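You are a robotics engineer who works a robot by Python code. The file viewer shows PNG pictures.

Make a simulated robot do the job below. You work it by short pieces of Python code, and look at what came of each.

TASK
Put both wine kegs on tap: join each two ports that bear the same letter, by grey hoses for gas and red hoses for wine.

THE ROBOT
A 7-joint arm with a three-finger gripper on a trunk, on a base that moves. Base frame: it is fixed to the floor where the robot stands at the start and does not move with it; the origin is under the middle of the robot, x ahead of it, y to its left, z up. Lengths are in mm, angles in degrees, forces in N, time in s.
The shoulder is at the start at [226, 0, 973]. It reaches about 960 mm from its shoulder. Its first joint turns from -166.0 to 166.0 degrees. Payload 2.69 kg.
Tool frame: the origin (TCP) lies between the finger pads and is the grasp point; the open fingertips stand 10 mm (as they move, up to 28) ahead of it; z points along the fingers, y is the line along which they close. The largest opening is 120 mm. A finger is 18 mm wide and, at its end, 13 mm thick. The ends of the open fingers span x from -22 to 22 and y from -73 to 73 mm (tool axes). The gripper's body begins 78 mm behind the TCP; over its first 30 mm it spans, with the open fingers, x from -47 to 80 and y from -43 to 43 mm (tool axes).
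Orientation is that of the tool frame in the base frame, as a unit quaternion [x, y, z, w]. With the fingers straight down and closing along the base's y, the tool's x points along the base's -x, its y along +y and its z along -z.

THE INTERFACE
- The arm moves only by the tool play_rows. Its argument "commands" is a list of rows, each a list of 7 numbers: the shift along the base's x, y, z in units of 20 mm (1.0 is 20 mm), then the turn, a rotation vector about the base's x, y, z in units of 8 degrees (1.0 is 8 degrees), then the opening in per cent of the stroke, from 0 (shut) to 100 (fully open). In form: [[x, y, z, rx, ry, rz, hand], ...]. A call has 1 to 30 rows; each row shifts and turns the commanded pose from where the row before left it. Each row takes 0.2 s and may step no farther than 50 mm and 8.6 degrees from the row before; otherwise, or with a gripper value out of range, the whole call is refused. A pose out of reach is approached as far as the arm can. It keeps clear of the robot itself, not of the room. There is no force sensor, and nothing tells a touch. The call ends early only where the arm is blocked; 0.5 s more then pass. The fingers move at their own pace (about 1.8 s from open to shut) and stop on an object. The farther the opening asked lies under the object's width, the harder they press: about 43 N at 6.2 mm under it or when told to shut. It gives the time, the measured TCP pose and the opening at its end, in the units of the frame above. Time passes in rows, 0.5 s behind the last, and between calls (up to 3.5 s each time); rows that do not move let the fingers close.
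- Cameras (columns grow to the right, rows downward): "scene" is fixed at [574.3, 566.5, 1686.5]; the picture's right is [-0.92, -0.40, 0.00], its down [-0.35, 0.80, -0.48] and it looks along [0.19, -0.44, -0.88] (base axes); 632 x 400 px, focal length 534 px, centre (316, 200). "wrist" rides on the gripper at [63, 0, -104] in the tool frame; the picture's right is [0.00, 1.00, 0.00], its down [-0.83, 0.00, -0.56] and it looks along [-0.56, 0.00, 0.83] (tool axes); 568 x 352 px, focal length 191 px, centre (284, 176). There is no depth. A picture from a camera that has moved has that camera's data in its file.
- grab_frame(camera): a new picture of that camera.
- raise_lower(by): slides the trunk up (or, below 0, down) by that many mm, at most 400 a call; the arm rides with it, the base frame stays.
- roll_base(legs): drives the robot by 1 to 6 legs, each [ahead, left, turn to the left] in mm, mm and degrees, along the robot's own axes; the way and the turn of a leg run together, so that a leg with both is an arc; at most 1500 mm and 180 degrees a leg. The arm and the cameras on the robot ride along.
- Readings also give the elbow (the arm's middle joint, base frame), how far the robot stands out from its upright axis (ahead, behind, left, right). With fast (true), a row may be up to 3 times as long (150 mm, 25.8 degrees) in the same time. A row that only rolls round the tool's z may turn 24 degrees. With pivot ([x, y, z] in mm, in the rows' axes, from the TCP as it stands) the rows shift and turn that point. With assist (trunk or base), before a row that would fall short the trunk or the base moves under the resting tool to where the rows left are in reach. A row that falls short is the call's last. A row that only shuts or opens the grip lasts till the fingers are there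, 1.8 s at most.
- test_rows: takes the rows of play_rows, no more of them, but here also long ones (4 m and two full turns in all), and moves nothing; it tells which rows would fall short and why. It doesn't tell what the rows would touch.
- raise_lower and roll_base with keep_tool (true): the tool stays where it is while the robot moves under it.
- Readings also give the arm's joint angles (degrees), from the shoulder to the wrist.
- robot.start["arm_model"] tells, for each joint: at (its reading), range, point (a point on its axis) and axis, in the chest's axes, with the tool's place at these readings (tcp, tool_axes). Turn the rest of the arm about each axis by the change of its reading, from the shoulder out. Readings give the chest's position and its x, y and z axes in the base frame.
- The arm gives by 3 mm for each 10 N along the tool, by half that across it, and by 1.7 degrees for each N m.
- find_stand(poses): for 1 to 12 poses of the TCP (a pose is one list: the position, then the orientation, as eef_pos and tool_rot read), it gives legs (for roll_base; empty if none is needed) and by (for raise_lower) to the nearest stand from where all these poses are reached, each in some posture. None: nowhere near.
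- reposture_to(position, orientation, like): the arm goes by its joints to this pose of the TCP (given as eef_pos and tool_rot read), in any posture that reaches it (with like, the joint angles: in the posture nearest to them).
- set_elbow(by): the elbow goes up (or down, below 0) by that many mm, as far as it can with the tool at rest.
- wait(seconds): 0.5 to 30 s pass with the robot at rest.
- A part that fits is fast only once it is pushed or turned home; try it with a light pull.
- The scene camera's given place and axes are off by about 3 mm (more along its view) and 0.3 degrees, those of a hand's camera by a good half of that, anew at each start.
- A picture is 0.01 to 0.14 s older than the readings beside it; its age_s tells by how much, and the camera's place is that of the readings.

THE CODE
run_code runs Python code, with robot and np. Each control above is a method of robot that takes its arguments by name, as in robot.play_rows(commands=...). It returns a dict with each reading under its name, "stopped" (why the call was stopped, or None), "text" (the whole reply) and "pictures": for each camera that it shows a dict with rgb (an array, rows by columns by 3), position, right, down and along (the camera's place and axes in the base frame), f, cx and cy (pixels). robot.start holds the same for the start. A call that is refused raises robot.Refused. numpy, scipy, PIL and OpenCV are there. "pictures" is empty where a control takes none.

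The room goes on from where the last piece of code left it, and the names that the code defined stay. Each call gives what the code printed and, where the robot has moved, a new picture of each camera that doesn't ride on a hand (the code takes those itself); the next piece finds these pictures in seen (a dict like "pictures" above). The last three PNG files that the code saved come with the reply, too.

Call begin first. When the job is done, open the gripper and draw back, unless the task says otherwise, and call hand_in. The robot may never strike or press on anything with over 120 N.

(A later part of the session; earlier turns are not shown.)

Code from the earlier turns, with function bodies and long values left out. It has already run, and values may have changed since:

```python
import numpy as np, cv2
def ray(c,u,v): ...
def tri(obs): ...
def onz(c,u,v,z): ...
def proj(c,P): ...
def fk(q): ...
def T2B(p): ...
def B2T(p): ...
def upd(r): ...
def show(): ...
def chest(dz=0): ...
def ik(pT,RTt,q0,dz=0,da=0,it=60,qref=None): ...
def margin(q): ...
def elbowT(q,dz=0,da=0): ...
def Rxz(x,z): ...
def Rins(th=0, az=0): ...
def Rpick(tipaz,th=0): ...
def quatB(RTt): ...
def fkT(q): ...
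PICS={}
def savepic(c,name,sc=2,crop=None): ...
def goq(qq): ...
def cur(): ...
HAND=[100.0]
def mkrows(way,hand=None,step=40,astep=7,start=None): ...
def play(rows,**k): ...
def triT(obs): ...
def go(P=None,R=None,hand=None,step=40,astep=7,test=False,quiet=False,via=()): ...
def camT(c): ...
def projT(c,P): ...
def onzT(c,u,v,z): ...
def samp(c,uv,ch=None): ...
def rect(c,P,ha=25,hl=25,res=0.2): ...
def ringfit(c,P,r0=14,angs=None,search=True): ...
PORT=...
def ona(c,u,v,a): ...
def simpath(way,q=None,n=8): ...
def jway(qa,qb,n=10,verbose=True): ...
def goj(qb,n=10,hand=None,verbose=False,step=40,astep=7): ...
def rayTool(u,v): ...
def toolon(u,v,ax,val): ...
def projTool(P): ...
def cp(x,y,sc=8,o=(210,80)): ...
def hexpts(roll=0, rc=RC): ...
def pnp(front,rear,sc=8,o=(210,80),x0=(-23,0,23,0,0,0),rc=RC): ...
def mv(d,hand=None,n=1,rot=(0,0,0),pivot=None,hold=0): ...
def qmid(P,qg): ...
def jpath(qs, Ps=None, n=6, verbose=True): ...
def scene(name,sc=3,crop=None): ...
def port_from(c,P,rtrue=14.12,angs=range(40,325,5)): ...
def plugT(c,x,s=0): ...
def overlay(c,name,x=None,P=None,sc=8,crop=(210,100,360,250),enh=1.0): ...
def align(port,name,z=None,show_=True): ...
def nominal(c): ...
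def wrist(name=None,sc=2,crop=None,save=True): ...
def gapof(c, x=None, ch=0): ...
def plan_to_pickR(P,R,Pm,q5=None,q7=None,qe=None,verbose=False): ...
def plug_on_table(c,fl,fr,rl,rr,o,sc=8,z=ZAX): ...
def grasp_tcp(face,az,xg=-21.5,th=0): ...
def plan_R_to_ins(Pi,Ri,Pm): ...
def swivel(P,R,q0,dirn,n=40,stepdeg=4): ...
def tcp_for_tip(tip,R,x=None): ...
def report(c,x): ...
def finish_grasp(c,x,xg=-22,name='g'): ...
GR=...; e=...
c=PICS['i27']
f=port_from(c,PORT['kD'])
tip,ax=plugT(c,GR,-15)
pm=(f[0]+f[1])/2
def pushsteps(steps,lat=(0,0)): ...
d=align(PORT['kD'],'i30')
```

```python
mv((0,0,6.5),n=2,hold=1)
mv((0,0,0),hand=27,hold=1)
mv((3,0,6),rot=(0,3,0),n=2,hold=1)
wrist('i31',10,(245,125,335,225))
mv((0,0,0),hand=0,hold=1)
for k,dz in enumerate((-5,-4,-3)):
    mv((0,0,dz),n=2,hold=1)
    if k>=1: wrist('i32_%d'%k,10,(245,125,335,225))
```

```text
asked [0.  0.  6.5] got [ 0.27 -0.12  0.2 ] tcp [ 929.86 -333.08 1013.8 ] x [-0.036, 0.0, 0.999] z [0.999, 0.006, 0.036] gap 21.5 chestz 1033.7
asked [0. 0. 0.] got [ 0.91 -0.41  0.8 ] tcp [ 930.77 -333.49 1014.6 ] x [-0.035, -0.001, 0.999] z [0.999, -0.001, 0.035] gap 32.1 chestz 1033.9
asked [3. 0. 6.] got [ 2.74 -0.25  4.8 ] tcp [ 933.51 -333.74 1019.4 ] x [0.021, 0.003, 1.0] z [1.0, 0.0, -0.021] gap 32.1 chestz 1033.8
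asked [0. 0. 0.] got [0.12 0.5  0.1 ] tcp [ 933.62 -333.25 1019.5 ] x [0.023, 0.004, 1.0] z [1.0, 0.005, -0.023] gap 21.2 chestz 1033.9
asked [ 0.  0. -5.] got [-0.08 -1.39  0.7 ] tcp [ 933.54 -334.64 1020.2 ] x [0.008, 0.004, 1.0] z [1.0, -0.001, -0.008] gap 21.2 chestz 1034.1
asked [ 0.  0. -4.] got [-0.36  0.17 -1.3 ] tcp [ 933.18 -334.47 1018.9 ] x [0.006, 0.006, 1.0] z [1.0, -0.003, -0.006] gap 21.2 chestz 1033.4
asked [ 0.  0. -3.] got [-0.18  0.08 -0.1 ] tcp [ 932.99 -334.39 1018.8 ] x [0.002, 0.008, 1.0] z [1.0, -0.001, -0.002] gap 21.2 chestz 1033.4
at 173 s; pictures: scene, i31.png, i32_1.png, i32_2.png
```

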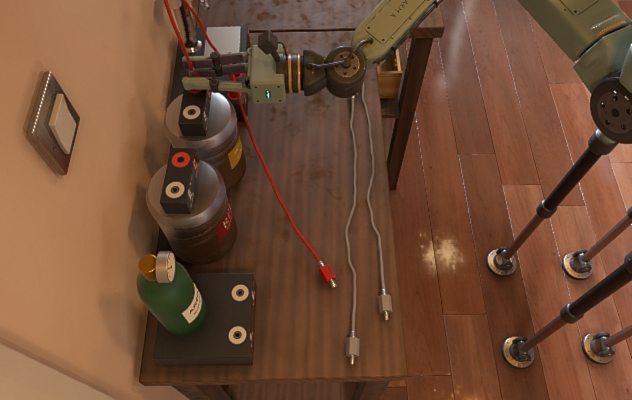

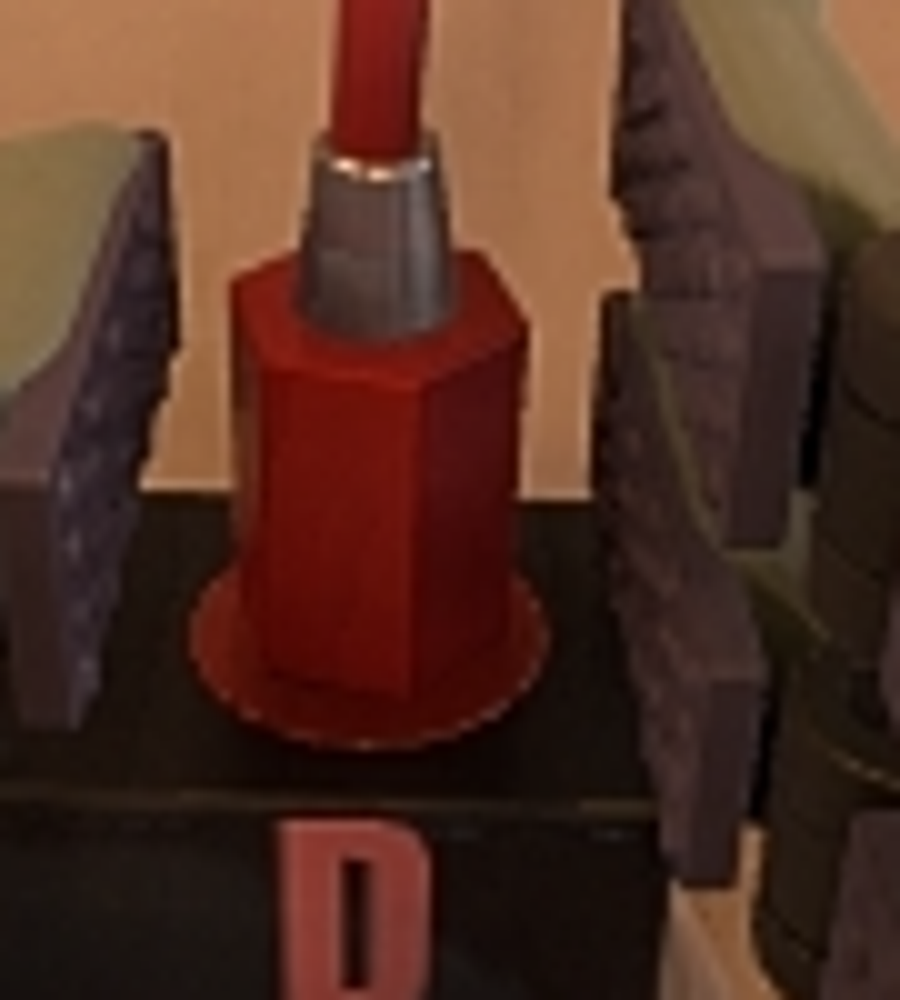

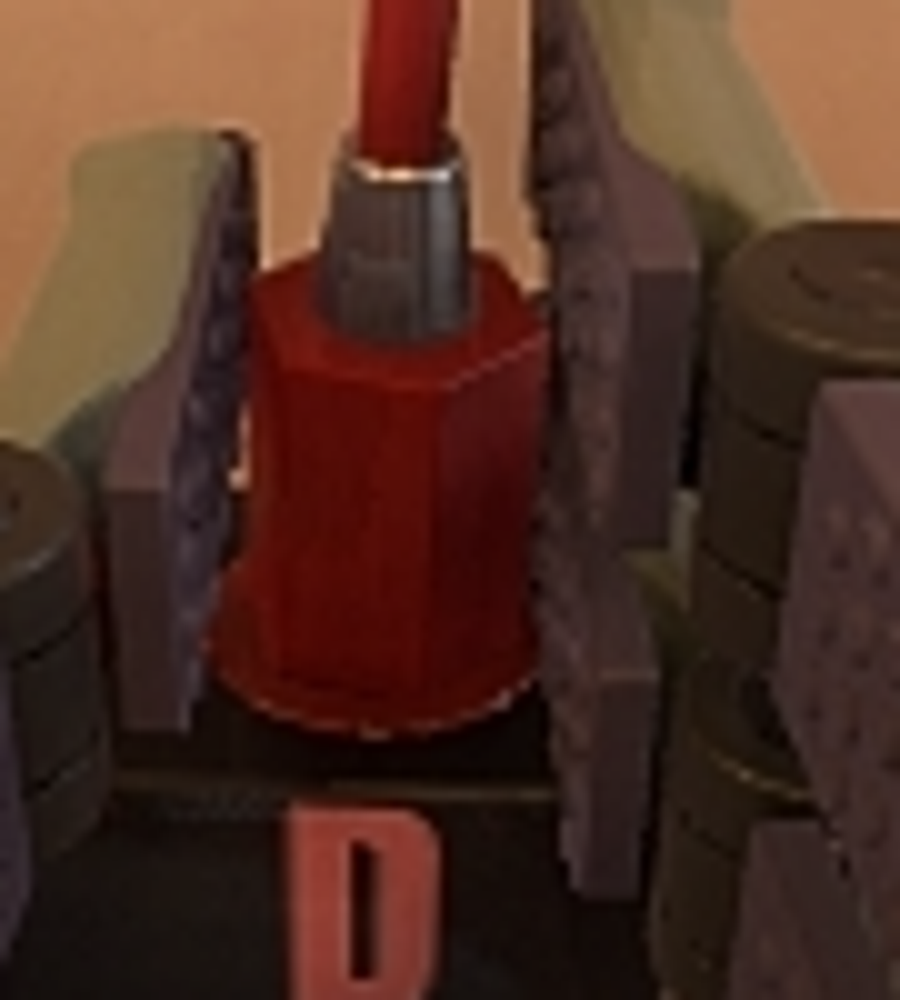

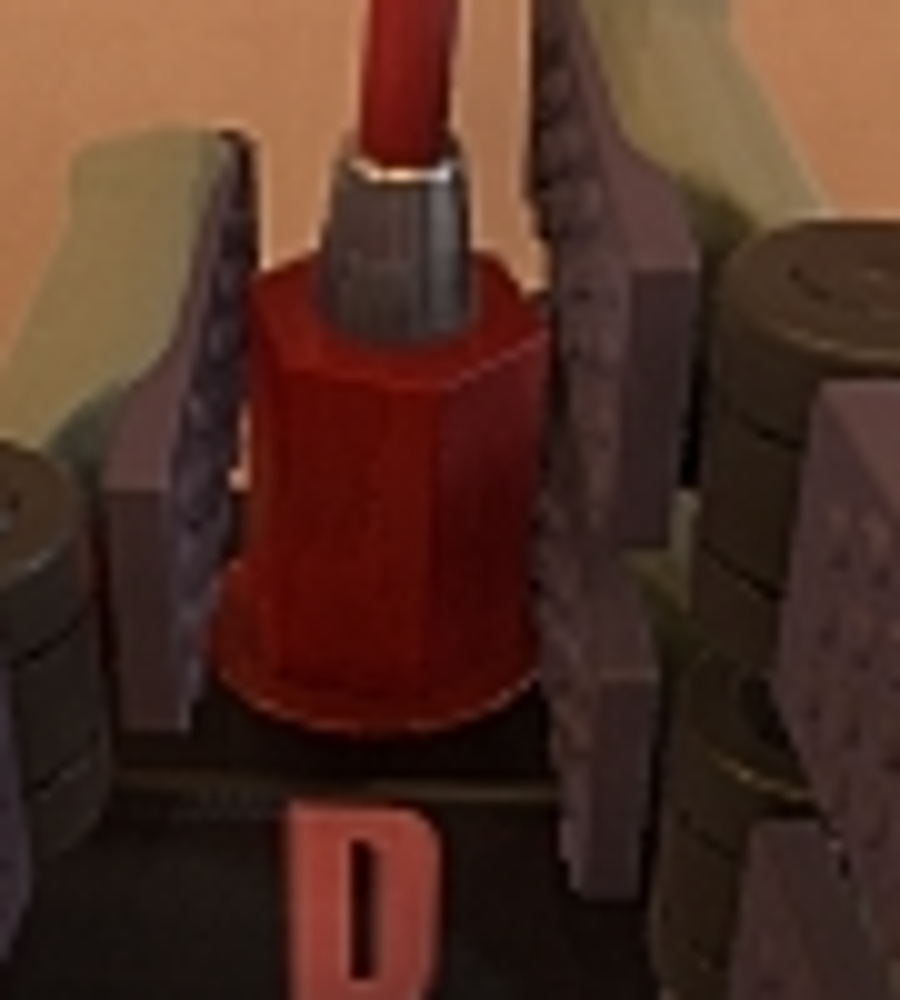

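```python
def release(up=10.5,back=60,name='r'):
    mv((0,0,up),n=3,hold=1)
    mv((0,0,1.8),n=1,hold=2)
    wrist(name+'a',6,(245,125,335,225))
    mv((0,0,-2),n=1,hold=1)
    mv((0,0,0),hand=30,hold=1)
    mv((-back,0,2),n=5,hold=1)
release(name='r3')
go((790,-300,1060),Rins(-5),step=25)
c=wrist('i33',3)
```

```text
asked [ 0.   0.  10.5] got [ 0.46 -0.21  0.2 ] tcp [ 933.45 -334.6  1019.  ] x [0.016, 0.002, 1.0] z [1.0, -0.001, -0.016] gap 21.2 chestz 1032.8
asked [0.  0.  1.8] got [0.22 0.01 0.1 ] tcp [ 933.67 -334.59 1019.1 ] x [0.022, 0.002, 1.0] z [1.0, -0.0, -0.022] gap 21.2 chestz 1033.0
asked [ 0.  0. -2.] got [0. 0. 0.] tcp [ 933.67 -334.59 1019.1 ] x [0.021, 0.003, 1.0] z [1.0, 0.0, -0.021] gap 21.2 chestz 1033.1
asked [0. 0. 0.] got [-1.12 -0.04  0.  ] tcp [ 932.56 -334.63 1019.1 ] x [0.021, 0.003, 1.0] z [1.0, 0.0, -0.021] gap 35.4 chestz 1033.1
asked [-60.   0.   2.] got [-59.51   0.75   0.9 ] tcp [ 873.05 -333.88 1020.  ] x [0.024, 0.003, 1.0] z [1.0, -0.001, -0.024] gap 35.4 chestz 1033.1
t 179.1 tcpT [ 790.28 -298.97 1059.1 ] x [-0.089, -0.003, 0.996] z [0.996, 0.0, 0.089] gap 35.4 
 q [76.8, 107.1, -94.8, 139.2, -6.9, -62.6, -68.8] elbowT [ 349.84 -583.65 1130.4 ] base [119.3, -222.6, 23.3] chestz 1029.8
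at 179 s; pictures: scene, r3a.png, i33.png
```

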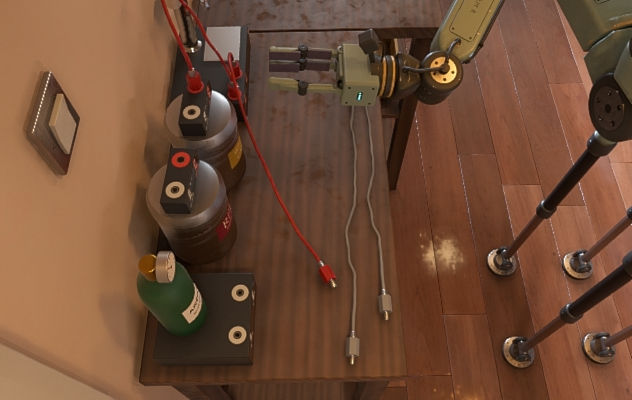

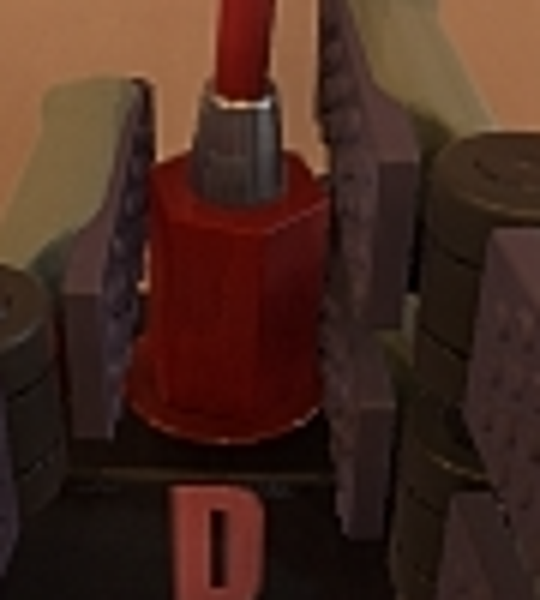

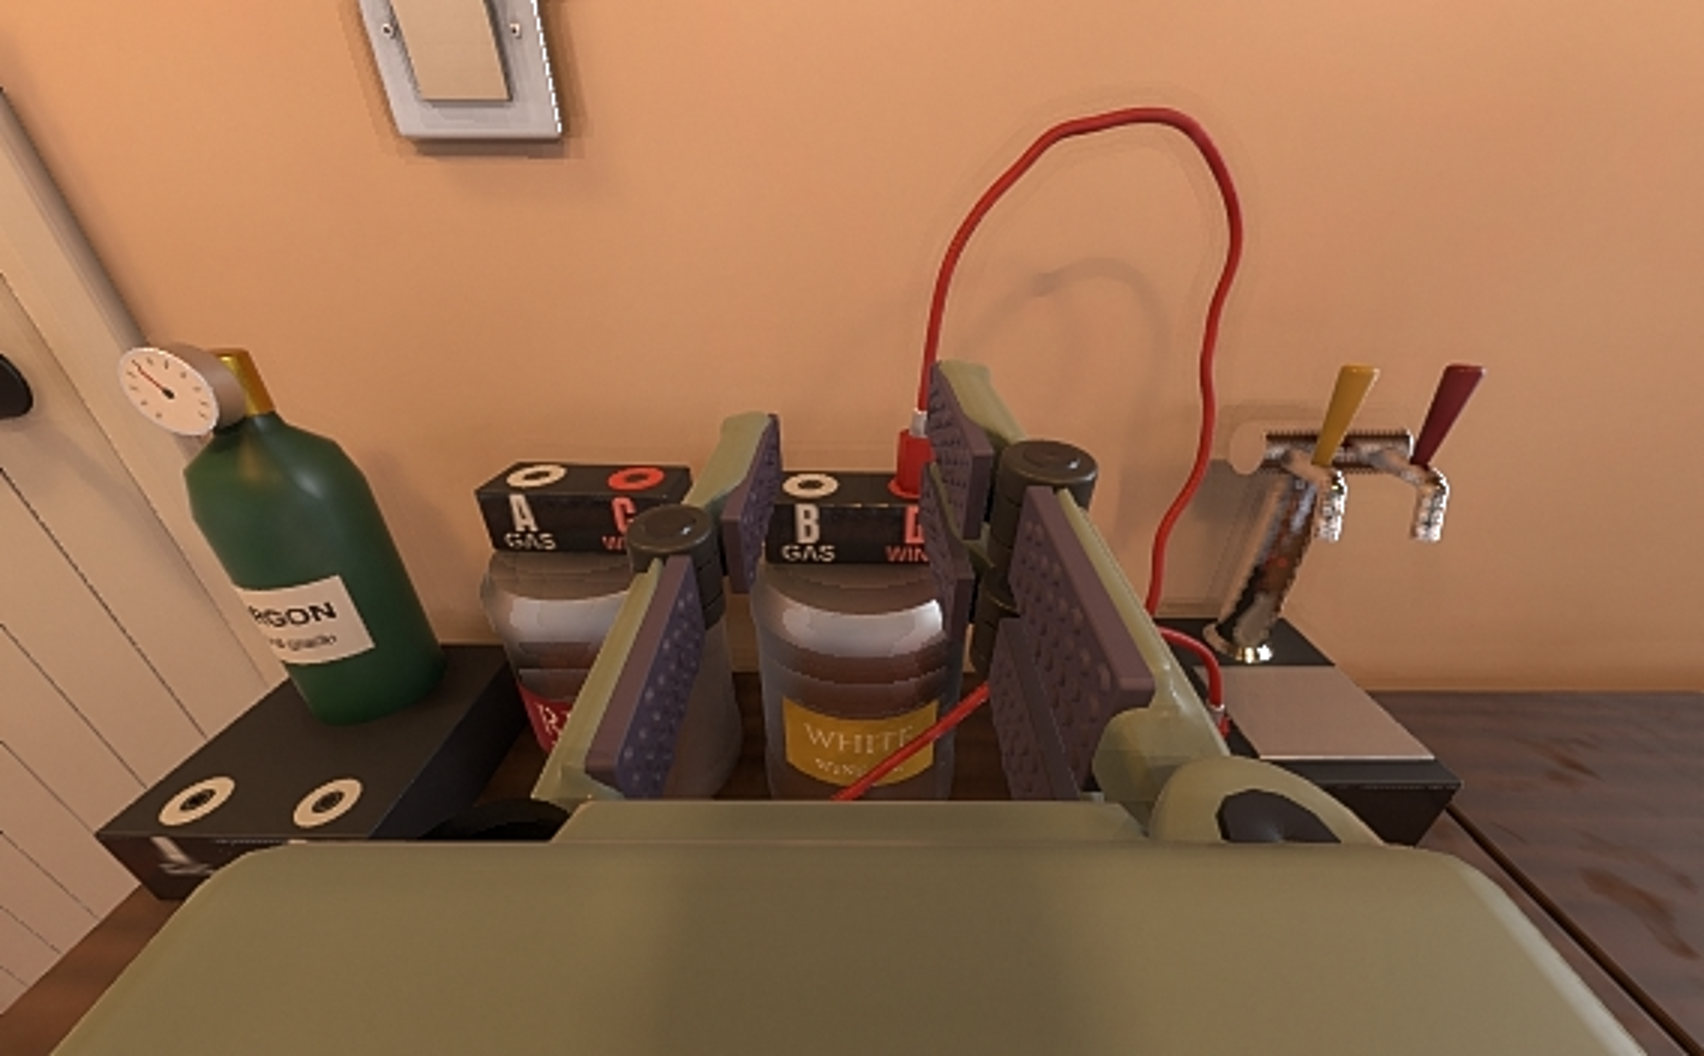

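```python
P,R=grasp_tcp((724.5,-56.6,789),115.4,xg=-22)
way=[((770,-230,1030),Rins(15,10)),(P+[0,0,70],R)]
rows=mkrows(way,hand=32);HAND[0]=32;t=robot.test_rows(commands=rows[:30])['text'];print(len(rows),t)
if 'every row' in t:
    play(rows);show();go(P+[0,0,28],R,step=20);c=wrist('p19',8,(210,80,360,230))
```

```text
19 every row is in reach
t 183.3 tcpT [733.78 -78.32 879.4 ] x [0.432, -0.902, 0.003] z [0.0, -0.003, -1.0] gap 38.8 
 q [28.5, 96.5, -84.0, 97.3, 97.2, -95.3, -47.0] elbowT [ 570.25 -395.5  1077.7 ] base [119.3, -222.6, 23.3] chestz 1033.0
t 184.4 tcpT [733.8  -77.56 835.  ] x [0.43, -0.903, -0.002] z [0.004, 0.004, -1.0] gap 38.8 
 q [29.0, 93.0, -87.5, 98.8, 93.3, -91.7, -46.6] elbowT [ 571.47 -400.55 1055.2 ] base [119.3, -222.6, 23.3] chestz 1036.0
at 184 s; pictures: scene, p19.png
```

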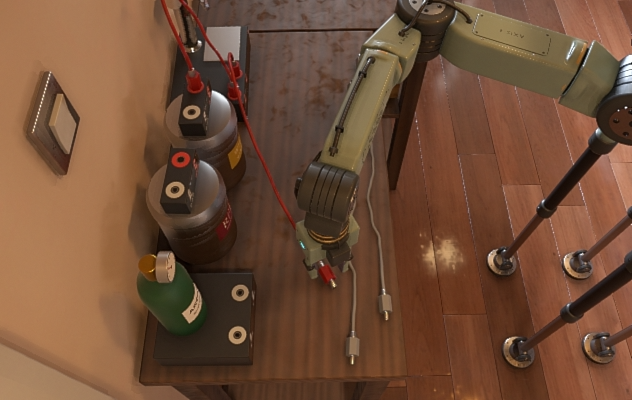

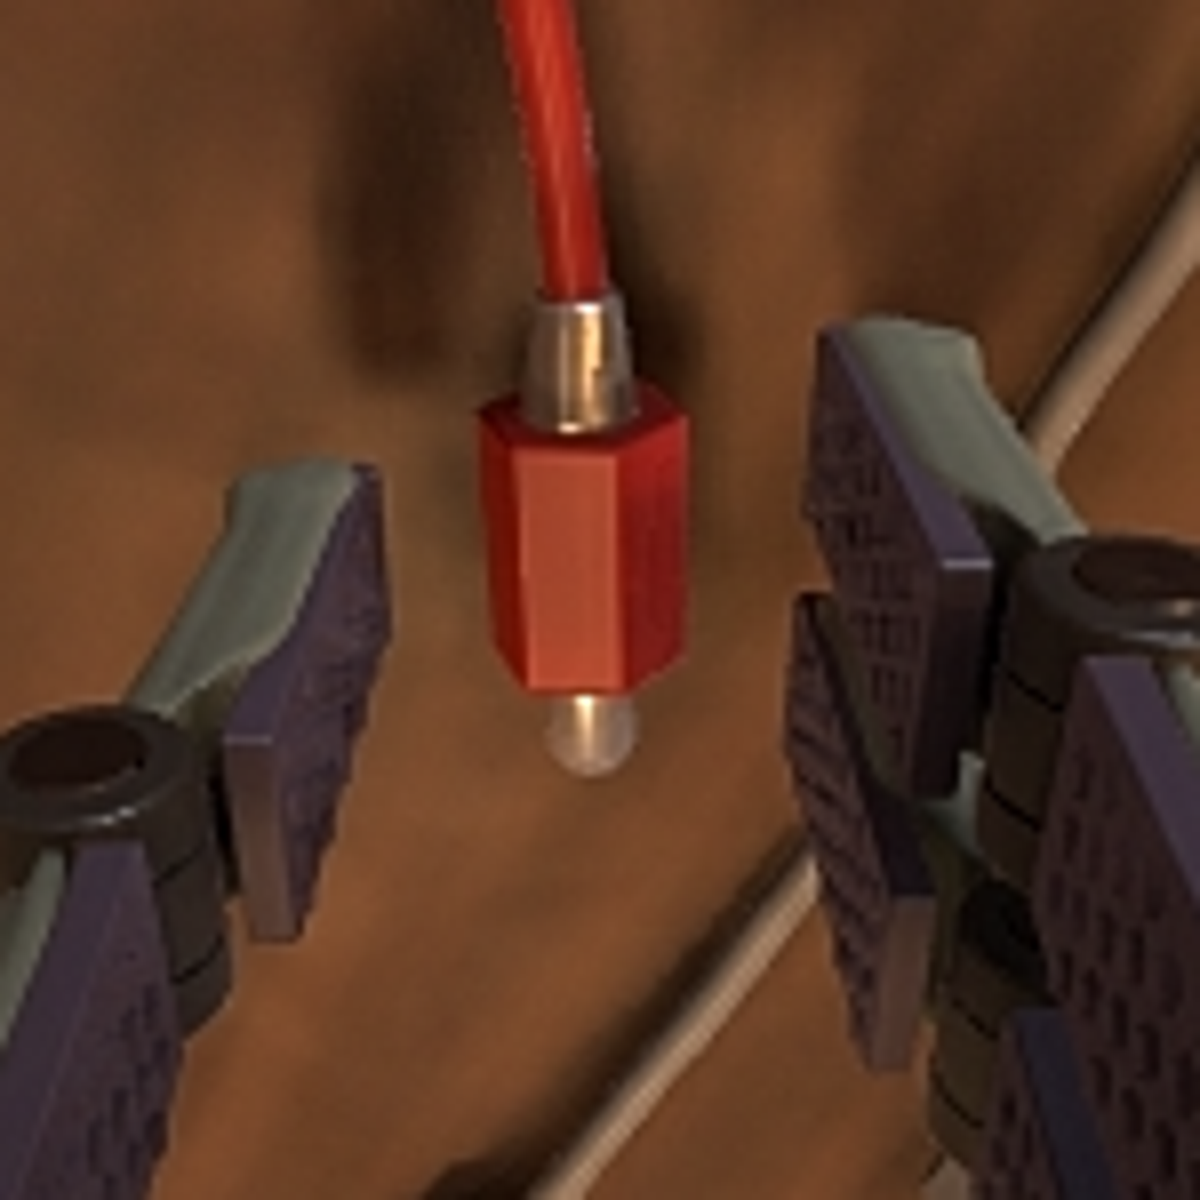

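```python
x,e=pnp({0:(494,652),1:(528,690),2:(626,692),3:(688,654)},{0:(476,413),1:(514,448),2:(620,451),3:(691,414)},x0=(-20,0,45,-8,0,0));print(x,e);f,ax=report(c,x)
az=np.degrees(np.arctan2(-ax[1],-ax[0]))
P,R=grasp_tcp((f[0],f[1],789),az,xg=-22)
go(P+[0,0,11],R,step=12)
c=wrist('p20',8,(210,80,360,230))
```

```text
[-23.    -0.22  48.27  -7.74  -1.08  -2.01] 0.26638924174161277
face [724.31 -56.5  786.78] tip az 117.4 rear-up pitch -1.3 roll -7.7
t 185.1 tcpT [735.16 -74.56 819.8 ] x [0.457, -0.89, 0.003] z [0.0, -0.003, -1.0] gap 38.8 
 q [28.4, 91.8, -88.8, 98.4, 91.8, -91.1, -48.2] elbowT [ 572.17 -396.59 1048.9 ] base [119.3, -222.6, 23.3] chestz 1035.9
at 185 s; pictures: scene, p20.png
```

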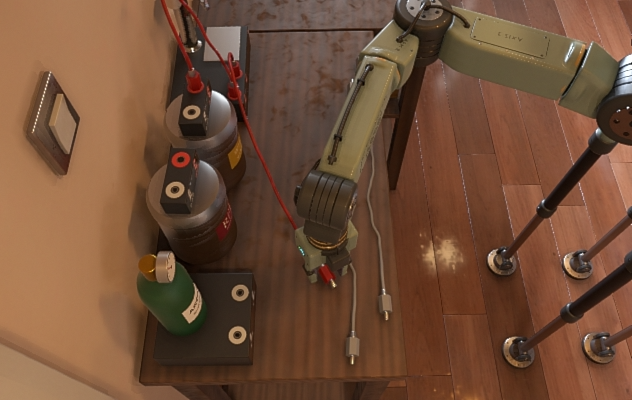

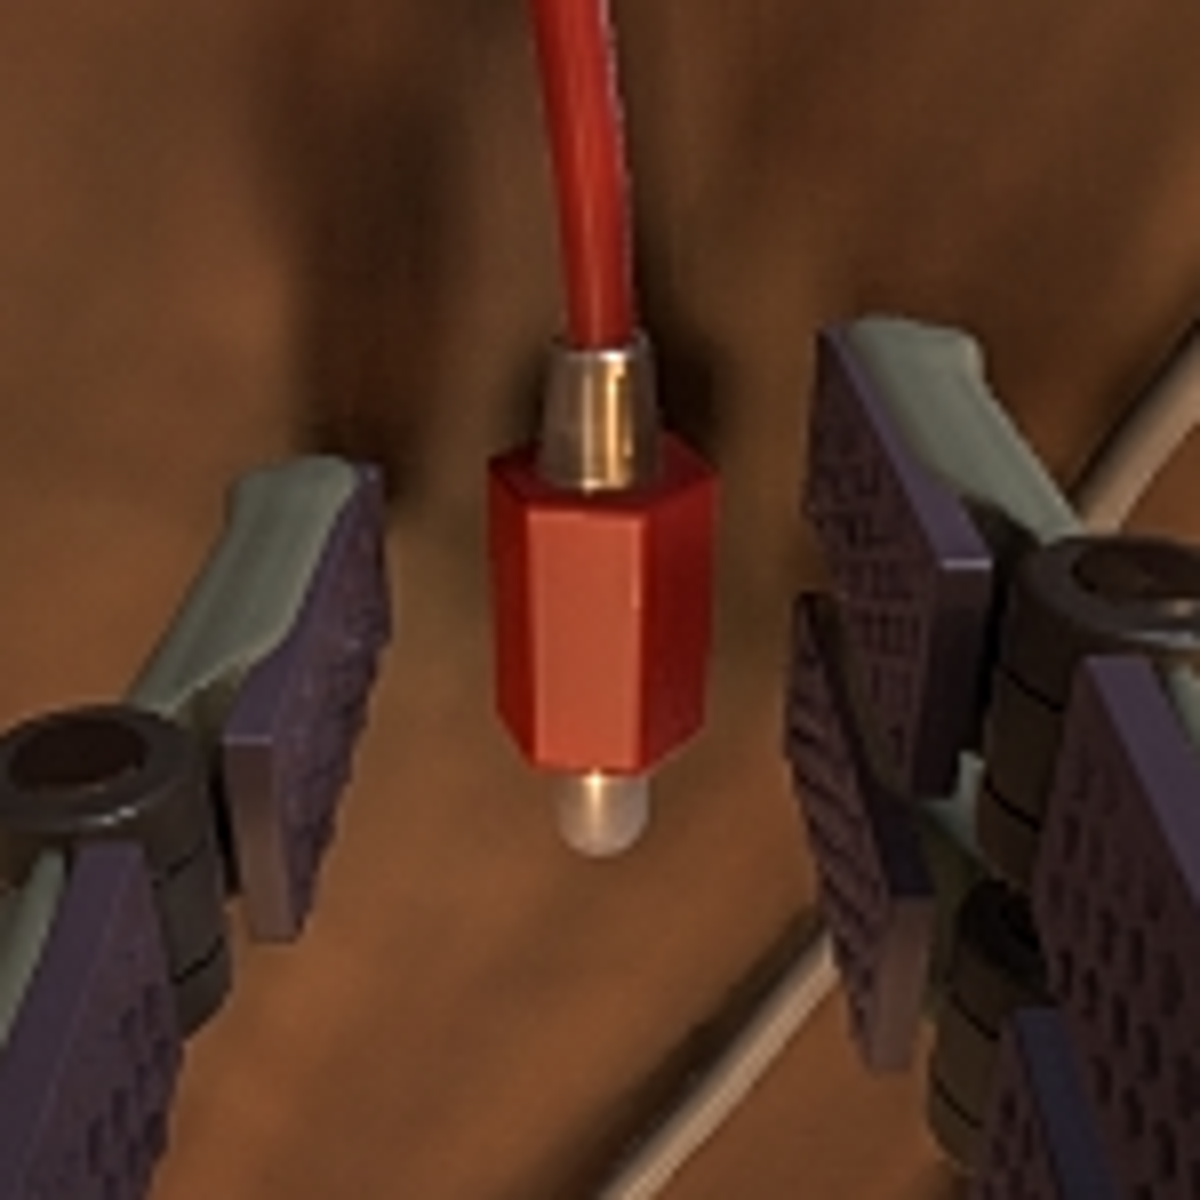

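```python
x,e=pnp({0:(497,718),1:(535,767),2:(640,771),3:(703,728)},{0:(488,464),1:(528,508),2:(643,514),3:(719,475)},x0=(-20,0,30,-8,0,0));print(x,e)
c=finish_grasp(c,x,name='p21')
```

```text
[-23.12   0.86  33.31  -7.87  -1.67  -0.24] 0.2635128949995991
face [724.68 -56.06 789.5 ] move [ -0.44  -1.02 -14.3 ]
asked [ -0.44  -1.02 -14.3 ] got [ -1.45  -0.77 -11.5 ] tcp [733.71 -75.33 808.3 ] x [0.457, -0.89, 0.001] z [-0.001, -0.001, -1.0] gap 38.8 chestz 1036.1
asked [0. 0. 0.] got [-0.39 -0.37 -0.3 ] tcp [733.33 -75.7  808.  ] x [0.457, -0.89, 0.0] z [0.0, 0.0, -1.0] gap 21.2 chestz 1036.0
asked [ 0.  0. 25.] got [ 1.78 -0.92 23.3 ] tcp [735.11 -76.62 831.3 ] x [0.457, -0.89, 0.0] z [0.0, 0.0, -1.0] gap 21.2 chestz 1035.9
at 189 s; pictures: scene, p21.png
```

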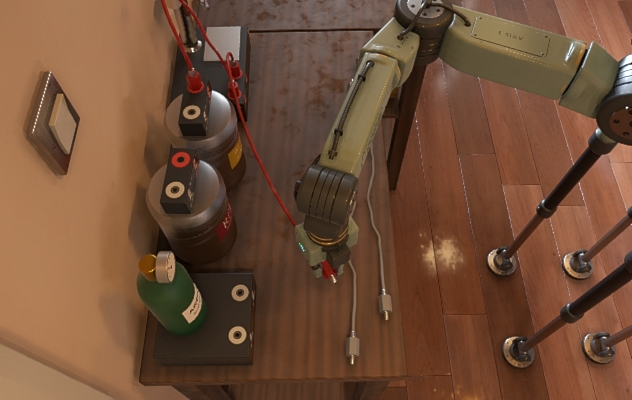

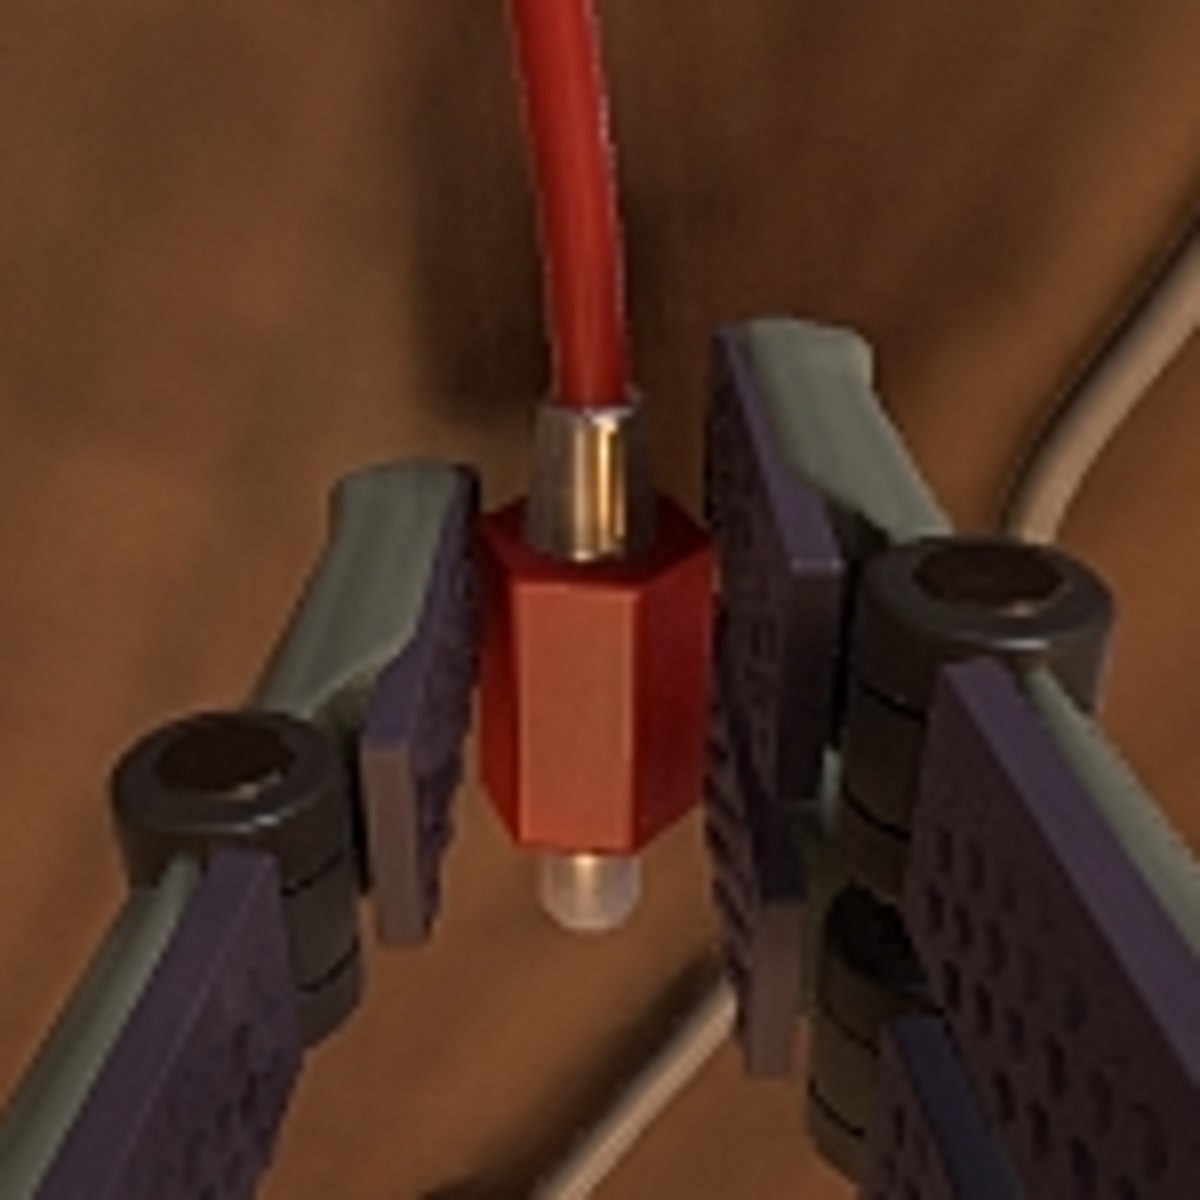

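```python
GR,e=pnp({0:(480,787),1:(521,847),2:(634,852),3:(704,805)},{0:(471,521),1:(514,578),2:(638,586),3:(714,538)},x0=(-22,0,20,-8,0,0));print(GR,e)
go((830,-205,1020),Rins(0,0),step=20,astep=5,via=[((750,-115,880),Rpick(117,0))],test=True)
R=Rins(-1);P=tcp_for_tip(np.array(PORT['kC'])+[0,0,14],R);print(P)
go(P,R,step=15,via=[((880,-195,1050),R),(P+[-25,0,10],R)],test=True)
d=align(PORT['kC'],'i34');savepic(PICS['i34'],'i34b',8,(210,100,360,250));savepic(PICS['i34'],'i34c',2)
```

```text
[-23.41  -0.07  20.3   -8.02  -1.11  -0.02] 0.3102657617534624
t 195.1 tcpT [ 828.28 -204.54 1018.6 ] x [-0.001, 0.0, 1.0] z [1.0, -0.001, 0.001] gap 21.5 
 q [55.8, 105.9, -99.3, 132.4, 0.8, -74.3, -72.0] elbowT [ 460.24 -525.46 1123.5 ] base [119.3, -222.6, 23.3] chestz 1030.1
[ 939.02 -186.79 1042.06]
t 197.6 tcpT [ 939.   -186.79 1044.3 ] x [-0.019, 0.001, 1.0] z [1.0, 0.002, 0.019] gap 21.5 
 q [45.4, 104.6, -98.7, 110.9, 2.8, -62.9, -74.7] elbowT [ 510.14 -481.77 1116.  ] base [119.3, -222.6, 23.3] chestz 1030.1
ring on z [ 959.56 -187.15  990.  ] r 14.06 n 51 sd 0.15 -> by size [ 960.1  -187.15  989.5 ]
tip [ 959.73 -186.71 1006.27] axis [0. 0. 1.] port-tip [ -0.17  -0.44 -16.27]
at 198 s; pictures: scene, i34.png, i34b.png, i34c.png
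```

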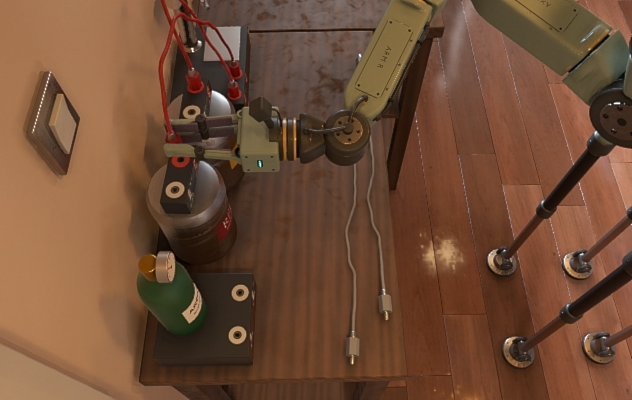

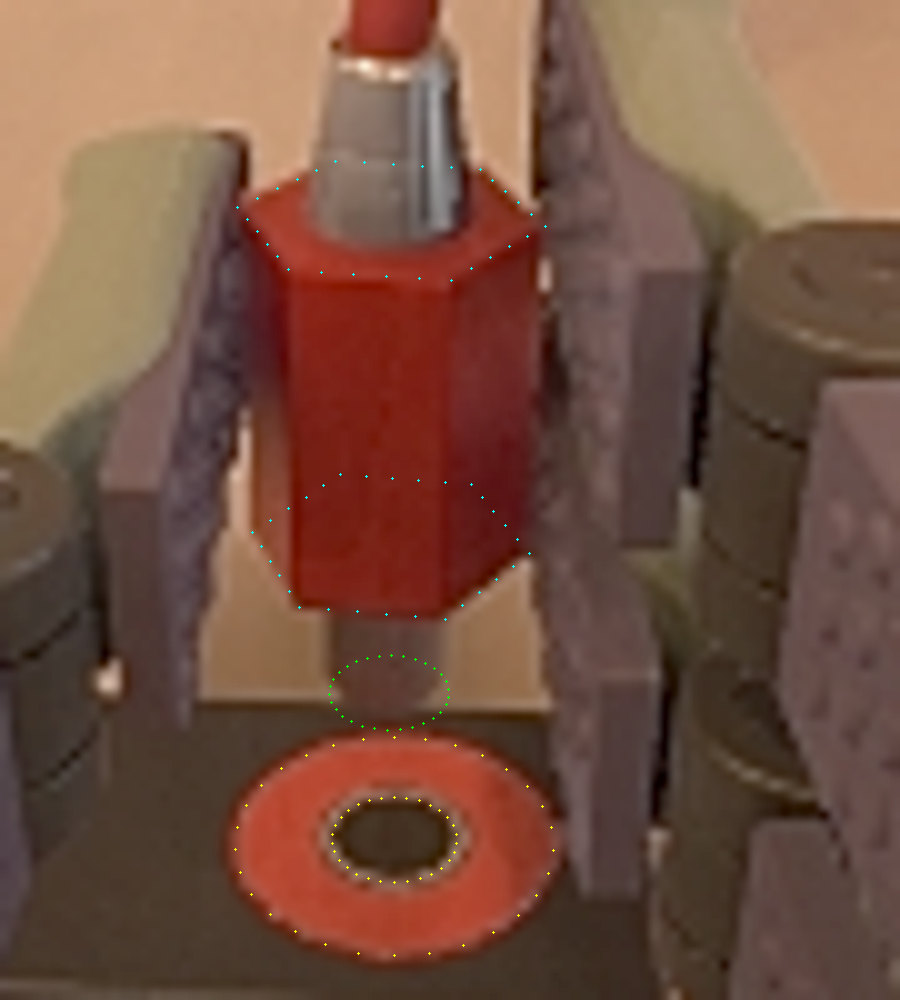

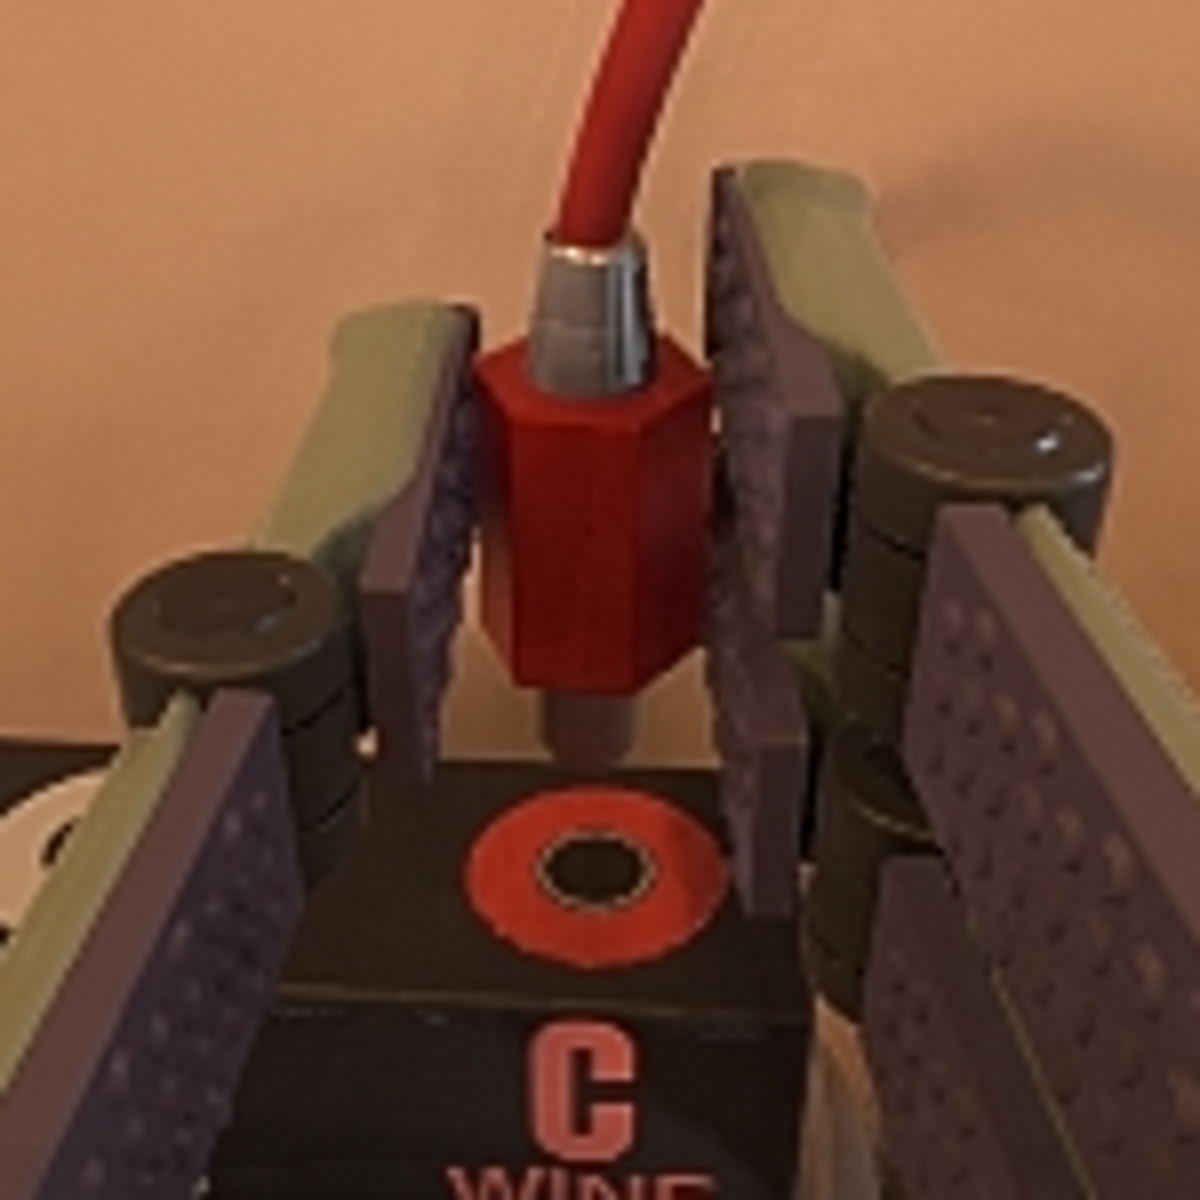

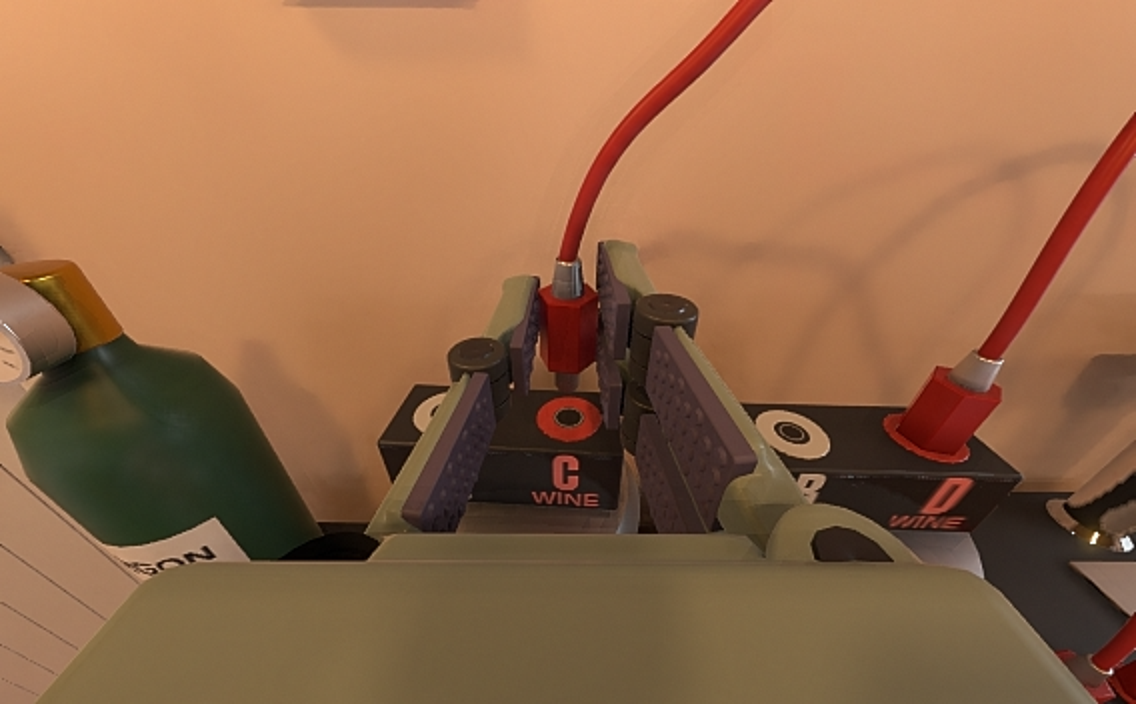

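```python
mv((0.8,-0.6,-13.3),n=4,hold=2)
d=align(PORT['kC'],'i35')
```

```text
asked [  0.8  -0.6 -13.3] got [  1.25   0.09 -15.  ] tcp [ 940.25 -186.7  1029.3 ] x [-0.019, 0.001, 1.0] z [1.0, 0.005, 0.019] gap 21.5 chestz 1030.1
ring on z [ 958.06 -186.75  990.  ] r 14.16 n 41 sd 0.14 -> by size [ 957.74 -186.75  990.26]
tip [ 960.97 -186.56  991.27] axis [0. 0. 1.] port-tip [-2.91 -0.2  -1.27]
at 199 s; pictures: scene, i35.png
```

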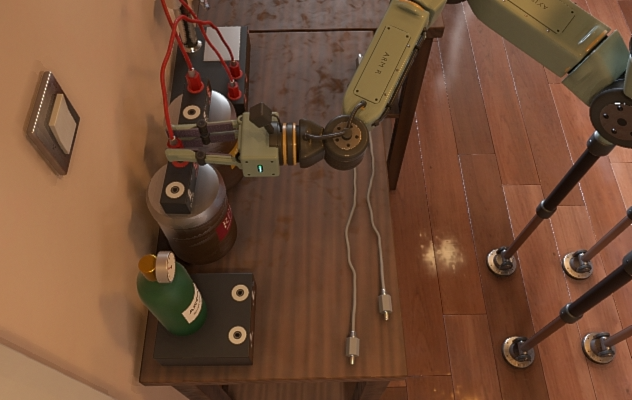

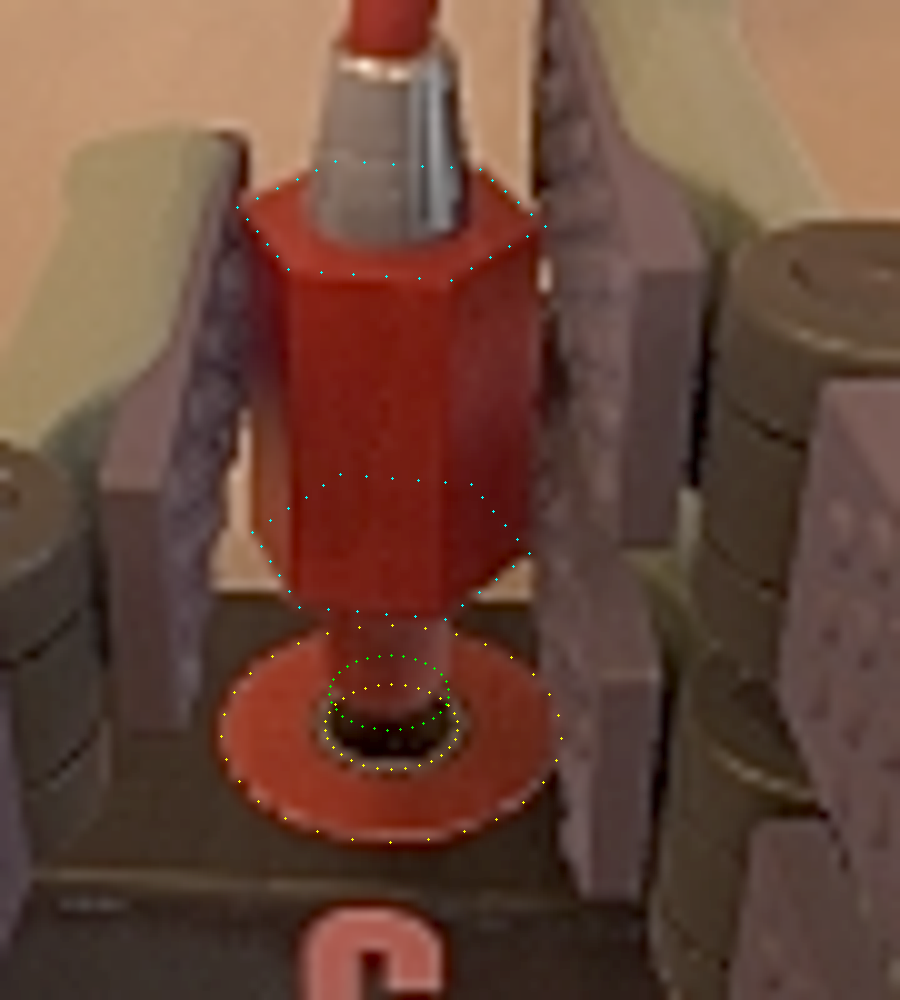

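```python
mv((-1.0,0,0),n=1,hold=1)
mv((0,0,-7.5),n=4,hold=2)
d=align(PORT['kC'],'i36');print(gapof(PICS['i36']))
```

```text
asked [-1.  0.  0.] got [-0.7  -0.34  0.6 ] tcp [ 939.55 -187.04 1029.9 ] x [-0.017, 0.001, 1.0] z [1.0, 0.002, 0.017] gap 21.5 chestz 1030.1
asked [ 0.   0.  -7.5] got [ 0.53  0.2  -5.  ] tcp [ 940.08 -186.84 1024.9 ] x [-0.02, 0.001, 1.0] z [1.0, 0.002, 0.02] gap 21.5 chestz 1030.2
ring on z [ 961.29 -186.59  990.  ] r 14.48 n 36 sd 0.18 -> by size [ 958.18 -186.59  992.35]
tip [ 960.85 -186.77  986.9 ] axis [-0.  0.  1.] port-tip [0.43 0.19 3.1 ]
[12.1 11.9 11.6 11.9 12.1]
at 201 s; pictures: scene, i36.png
```

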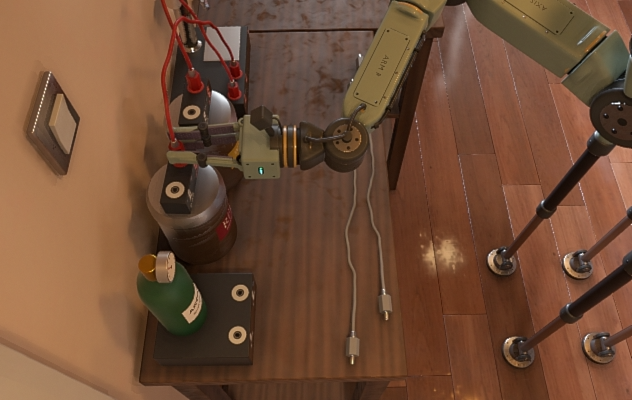

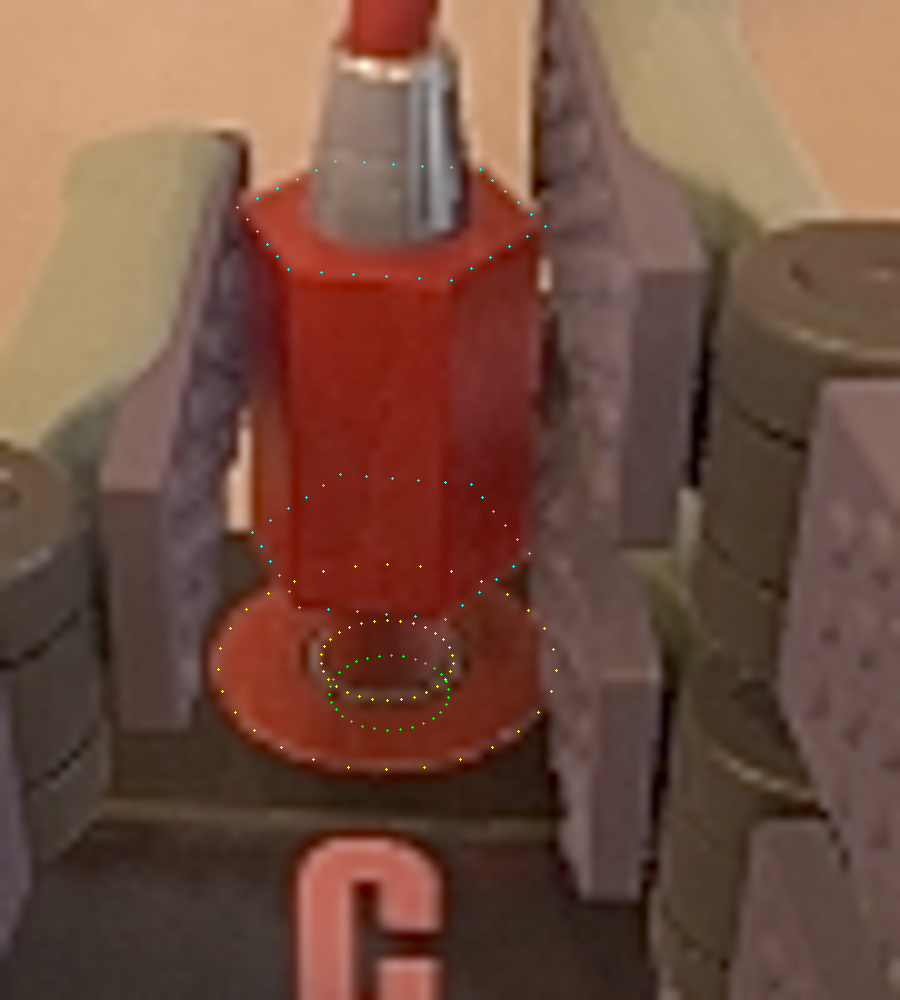

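```python
pushsteps((-4,-4,-4,-4))
d=align(PORT['kC'],'i37')
```

```text
asked [ 0.  0. -4.] got [-0.17  0.84 -5.4 ] tcp [ 939.91 -186.   1019.5 ] x [-0.02, 0.0, 1.0] z [1.0, 0.003, 0.02] gap 21.5 chestz 1030.2
   gap [ 8.2  8.  24.  24.4  8.1]
asked [ 0.  0. -4.] got [-0.16 -1.57 -1.7 ] tcp [ 939.75 -187.57 1017.8 ] x [-0.026, -0.0, 1.0] z [1.0, 0.002, 0.026] gap 21.5 chestz 1030.2
   gap [ 6.2  6.1 21.9 22.4  6.2]
asked [ 0.  0. -4.] got [ 0.01  0.98 -1.3 ] tcp [ 939.76 -186.58 1016.5 ] x [-0.033, 0.001, 0.999] z [0.999, 0.005, 0.033] gap 21.5 chestz 1030.6
   gap [ 4.4  4.3 20.7 21.2  4.4]
asked [ 0.  0. -4.] got [-0.57 -1.5  -2.8 ] tcp [ 939.19 -188.08 1013.7 ] x [-0.033, 0.003, 0.999] z [0.999, 0.003, 0.033] gap 21.5 chestz 1030.5
   gap [ 1.6  1.5 17.6 18.1  1.5]
tip [ 960.44 -188.03  975.96] axis [-0.01  0.    1.  ] port-tip None
at 204 s; pictures: scene, i37.png
```

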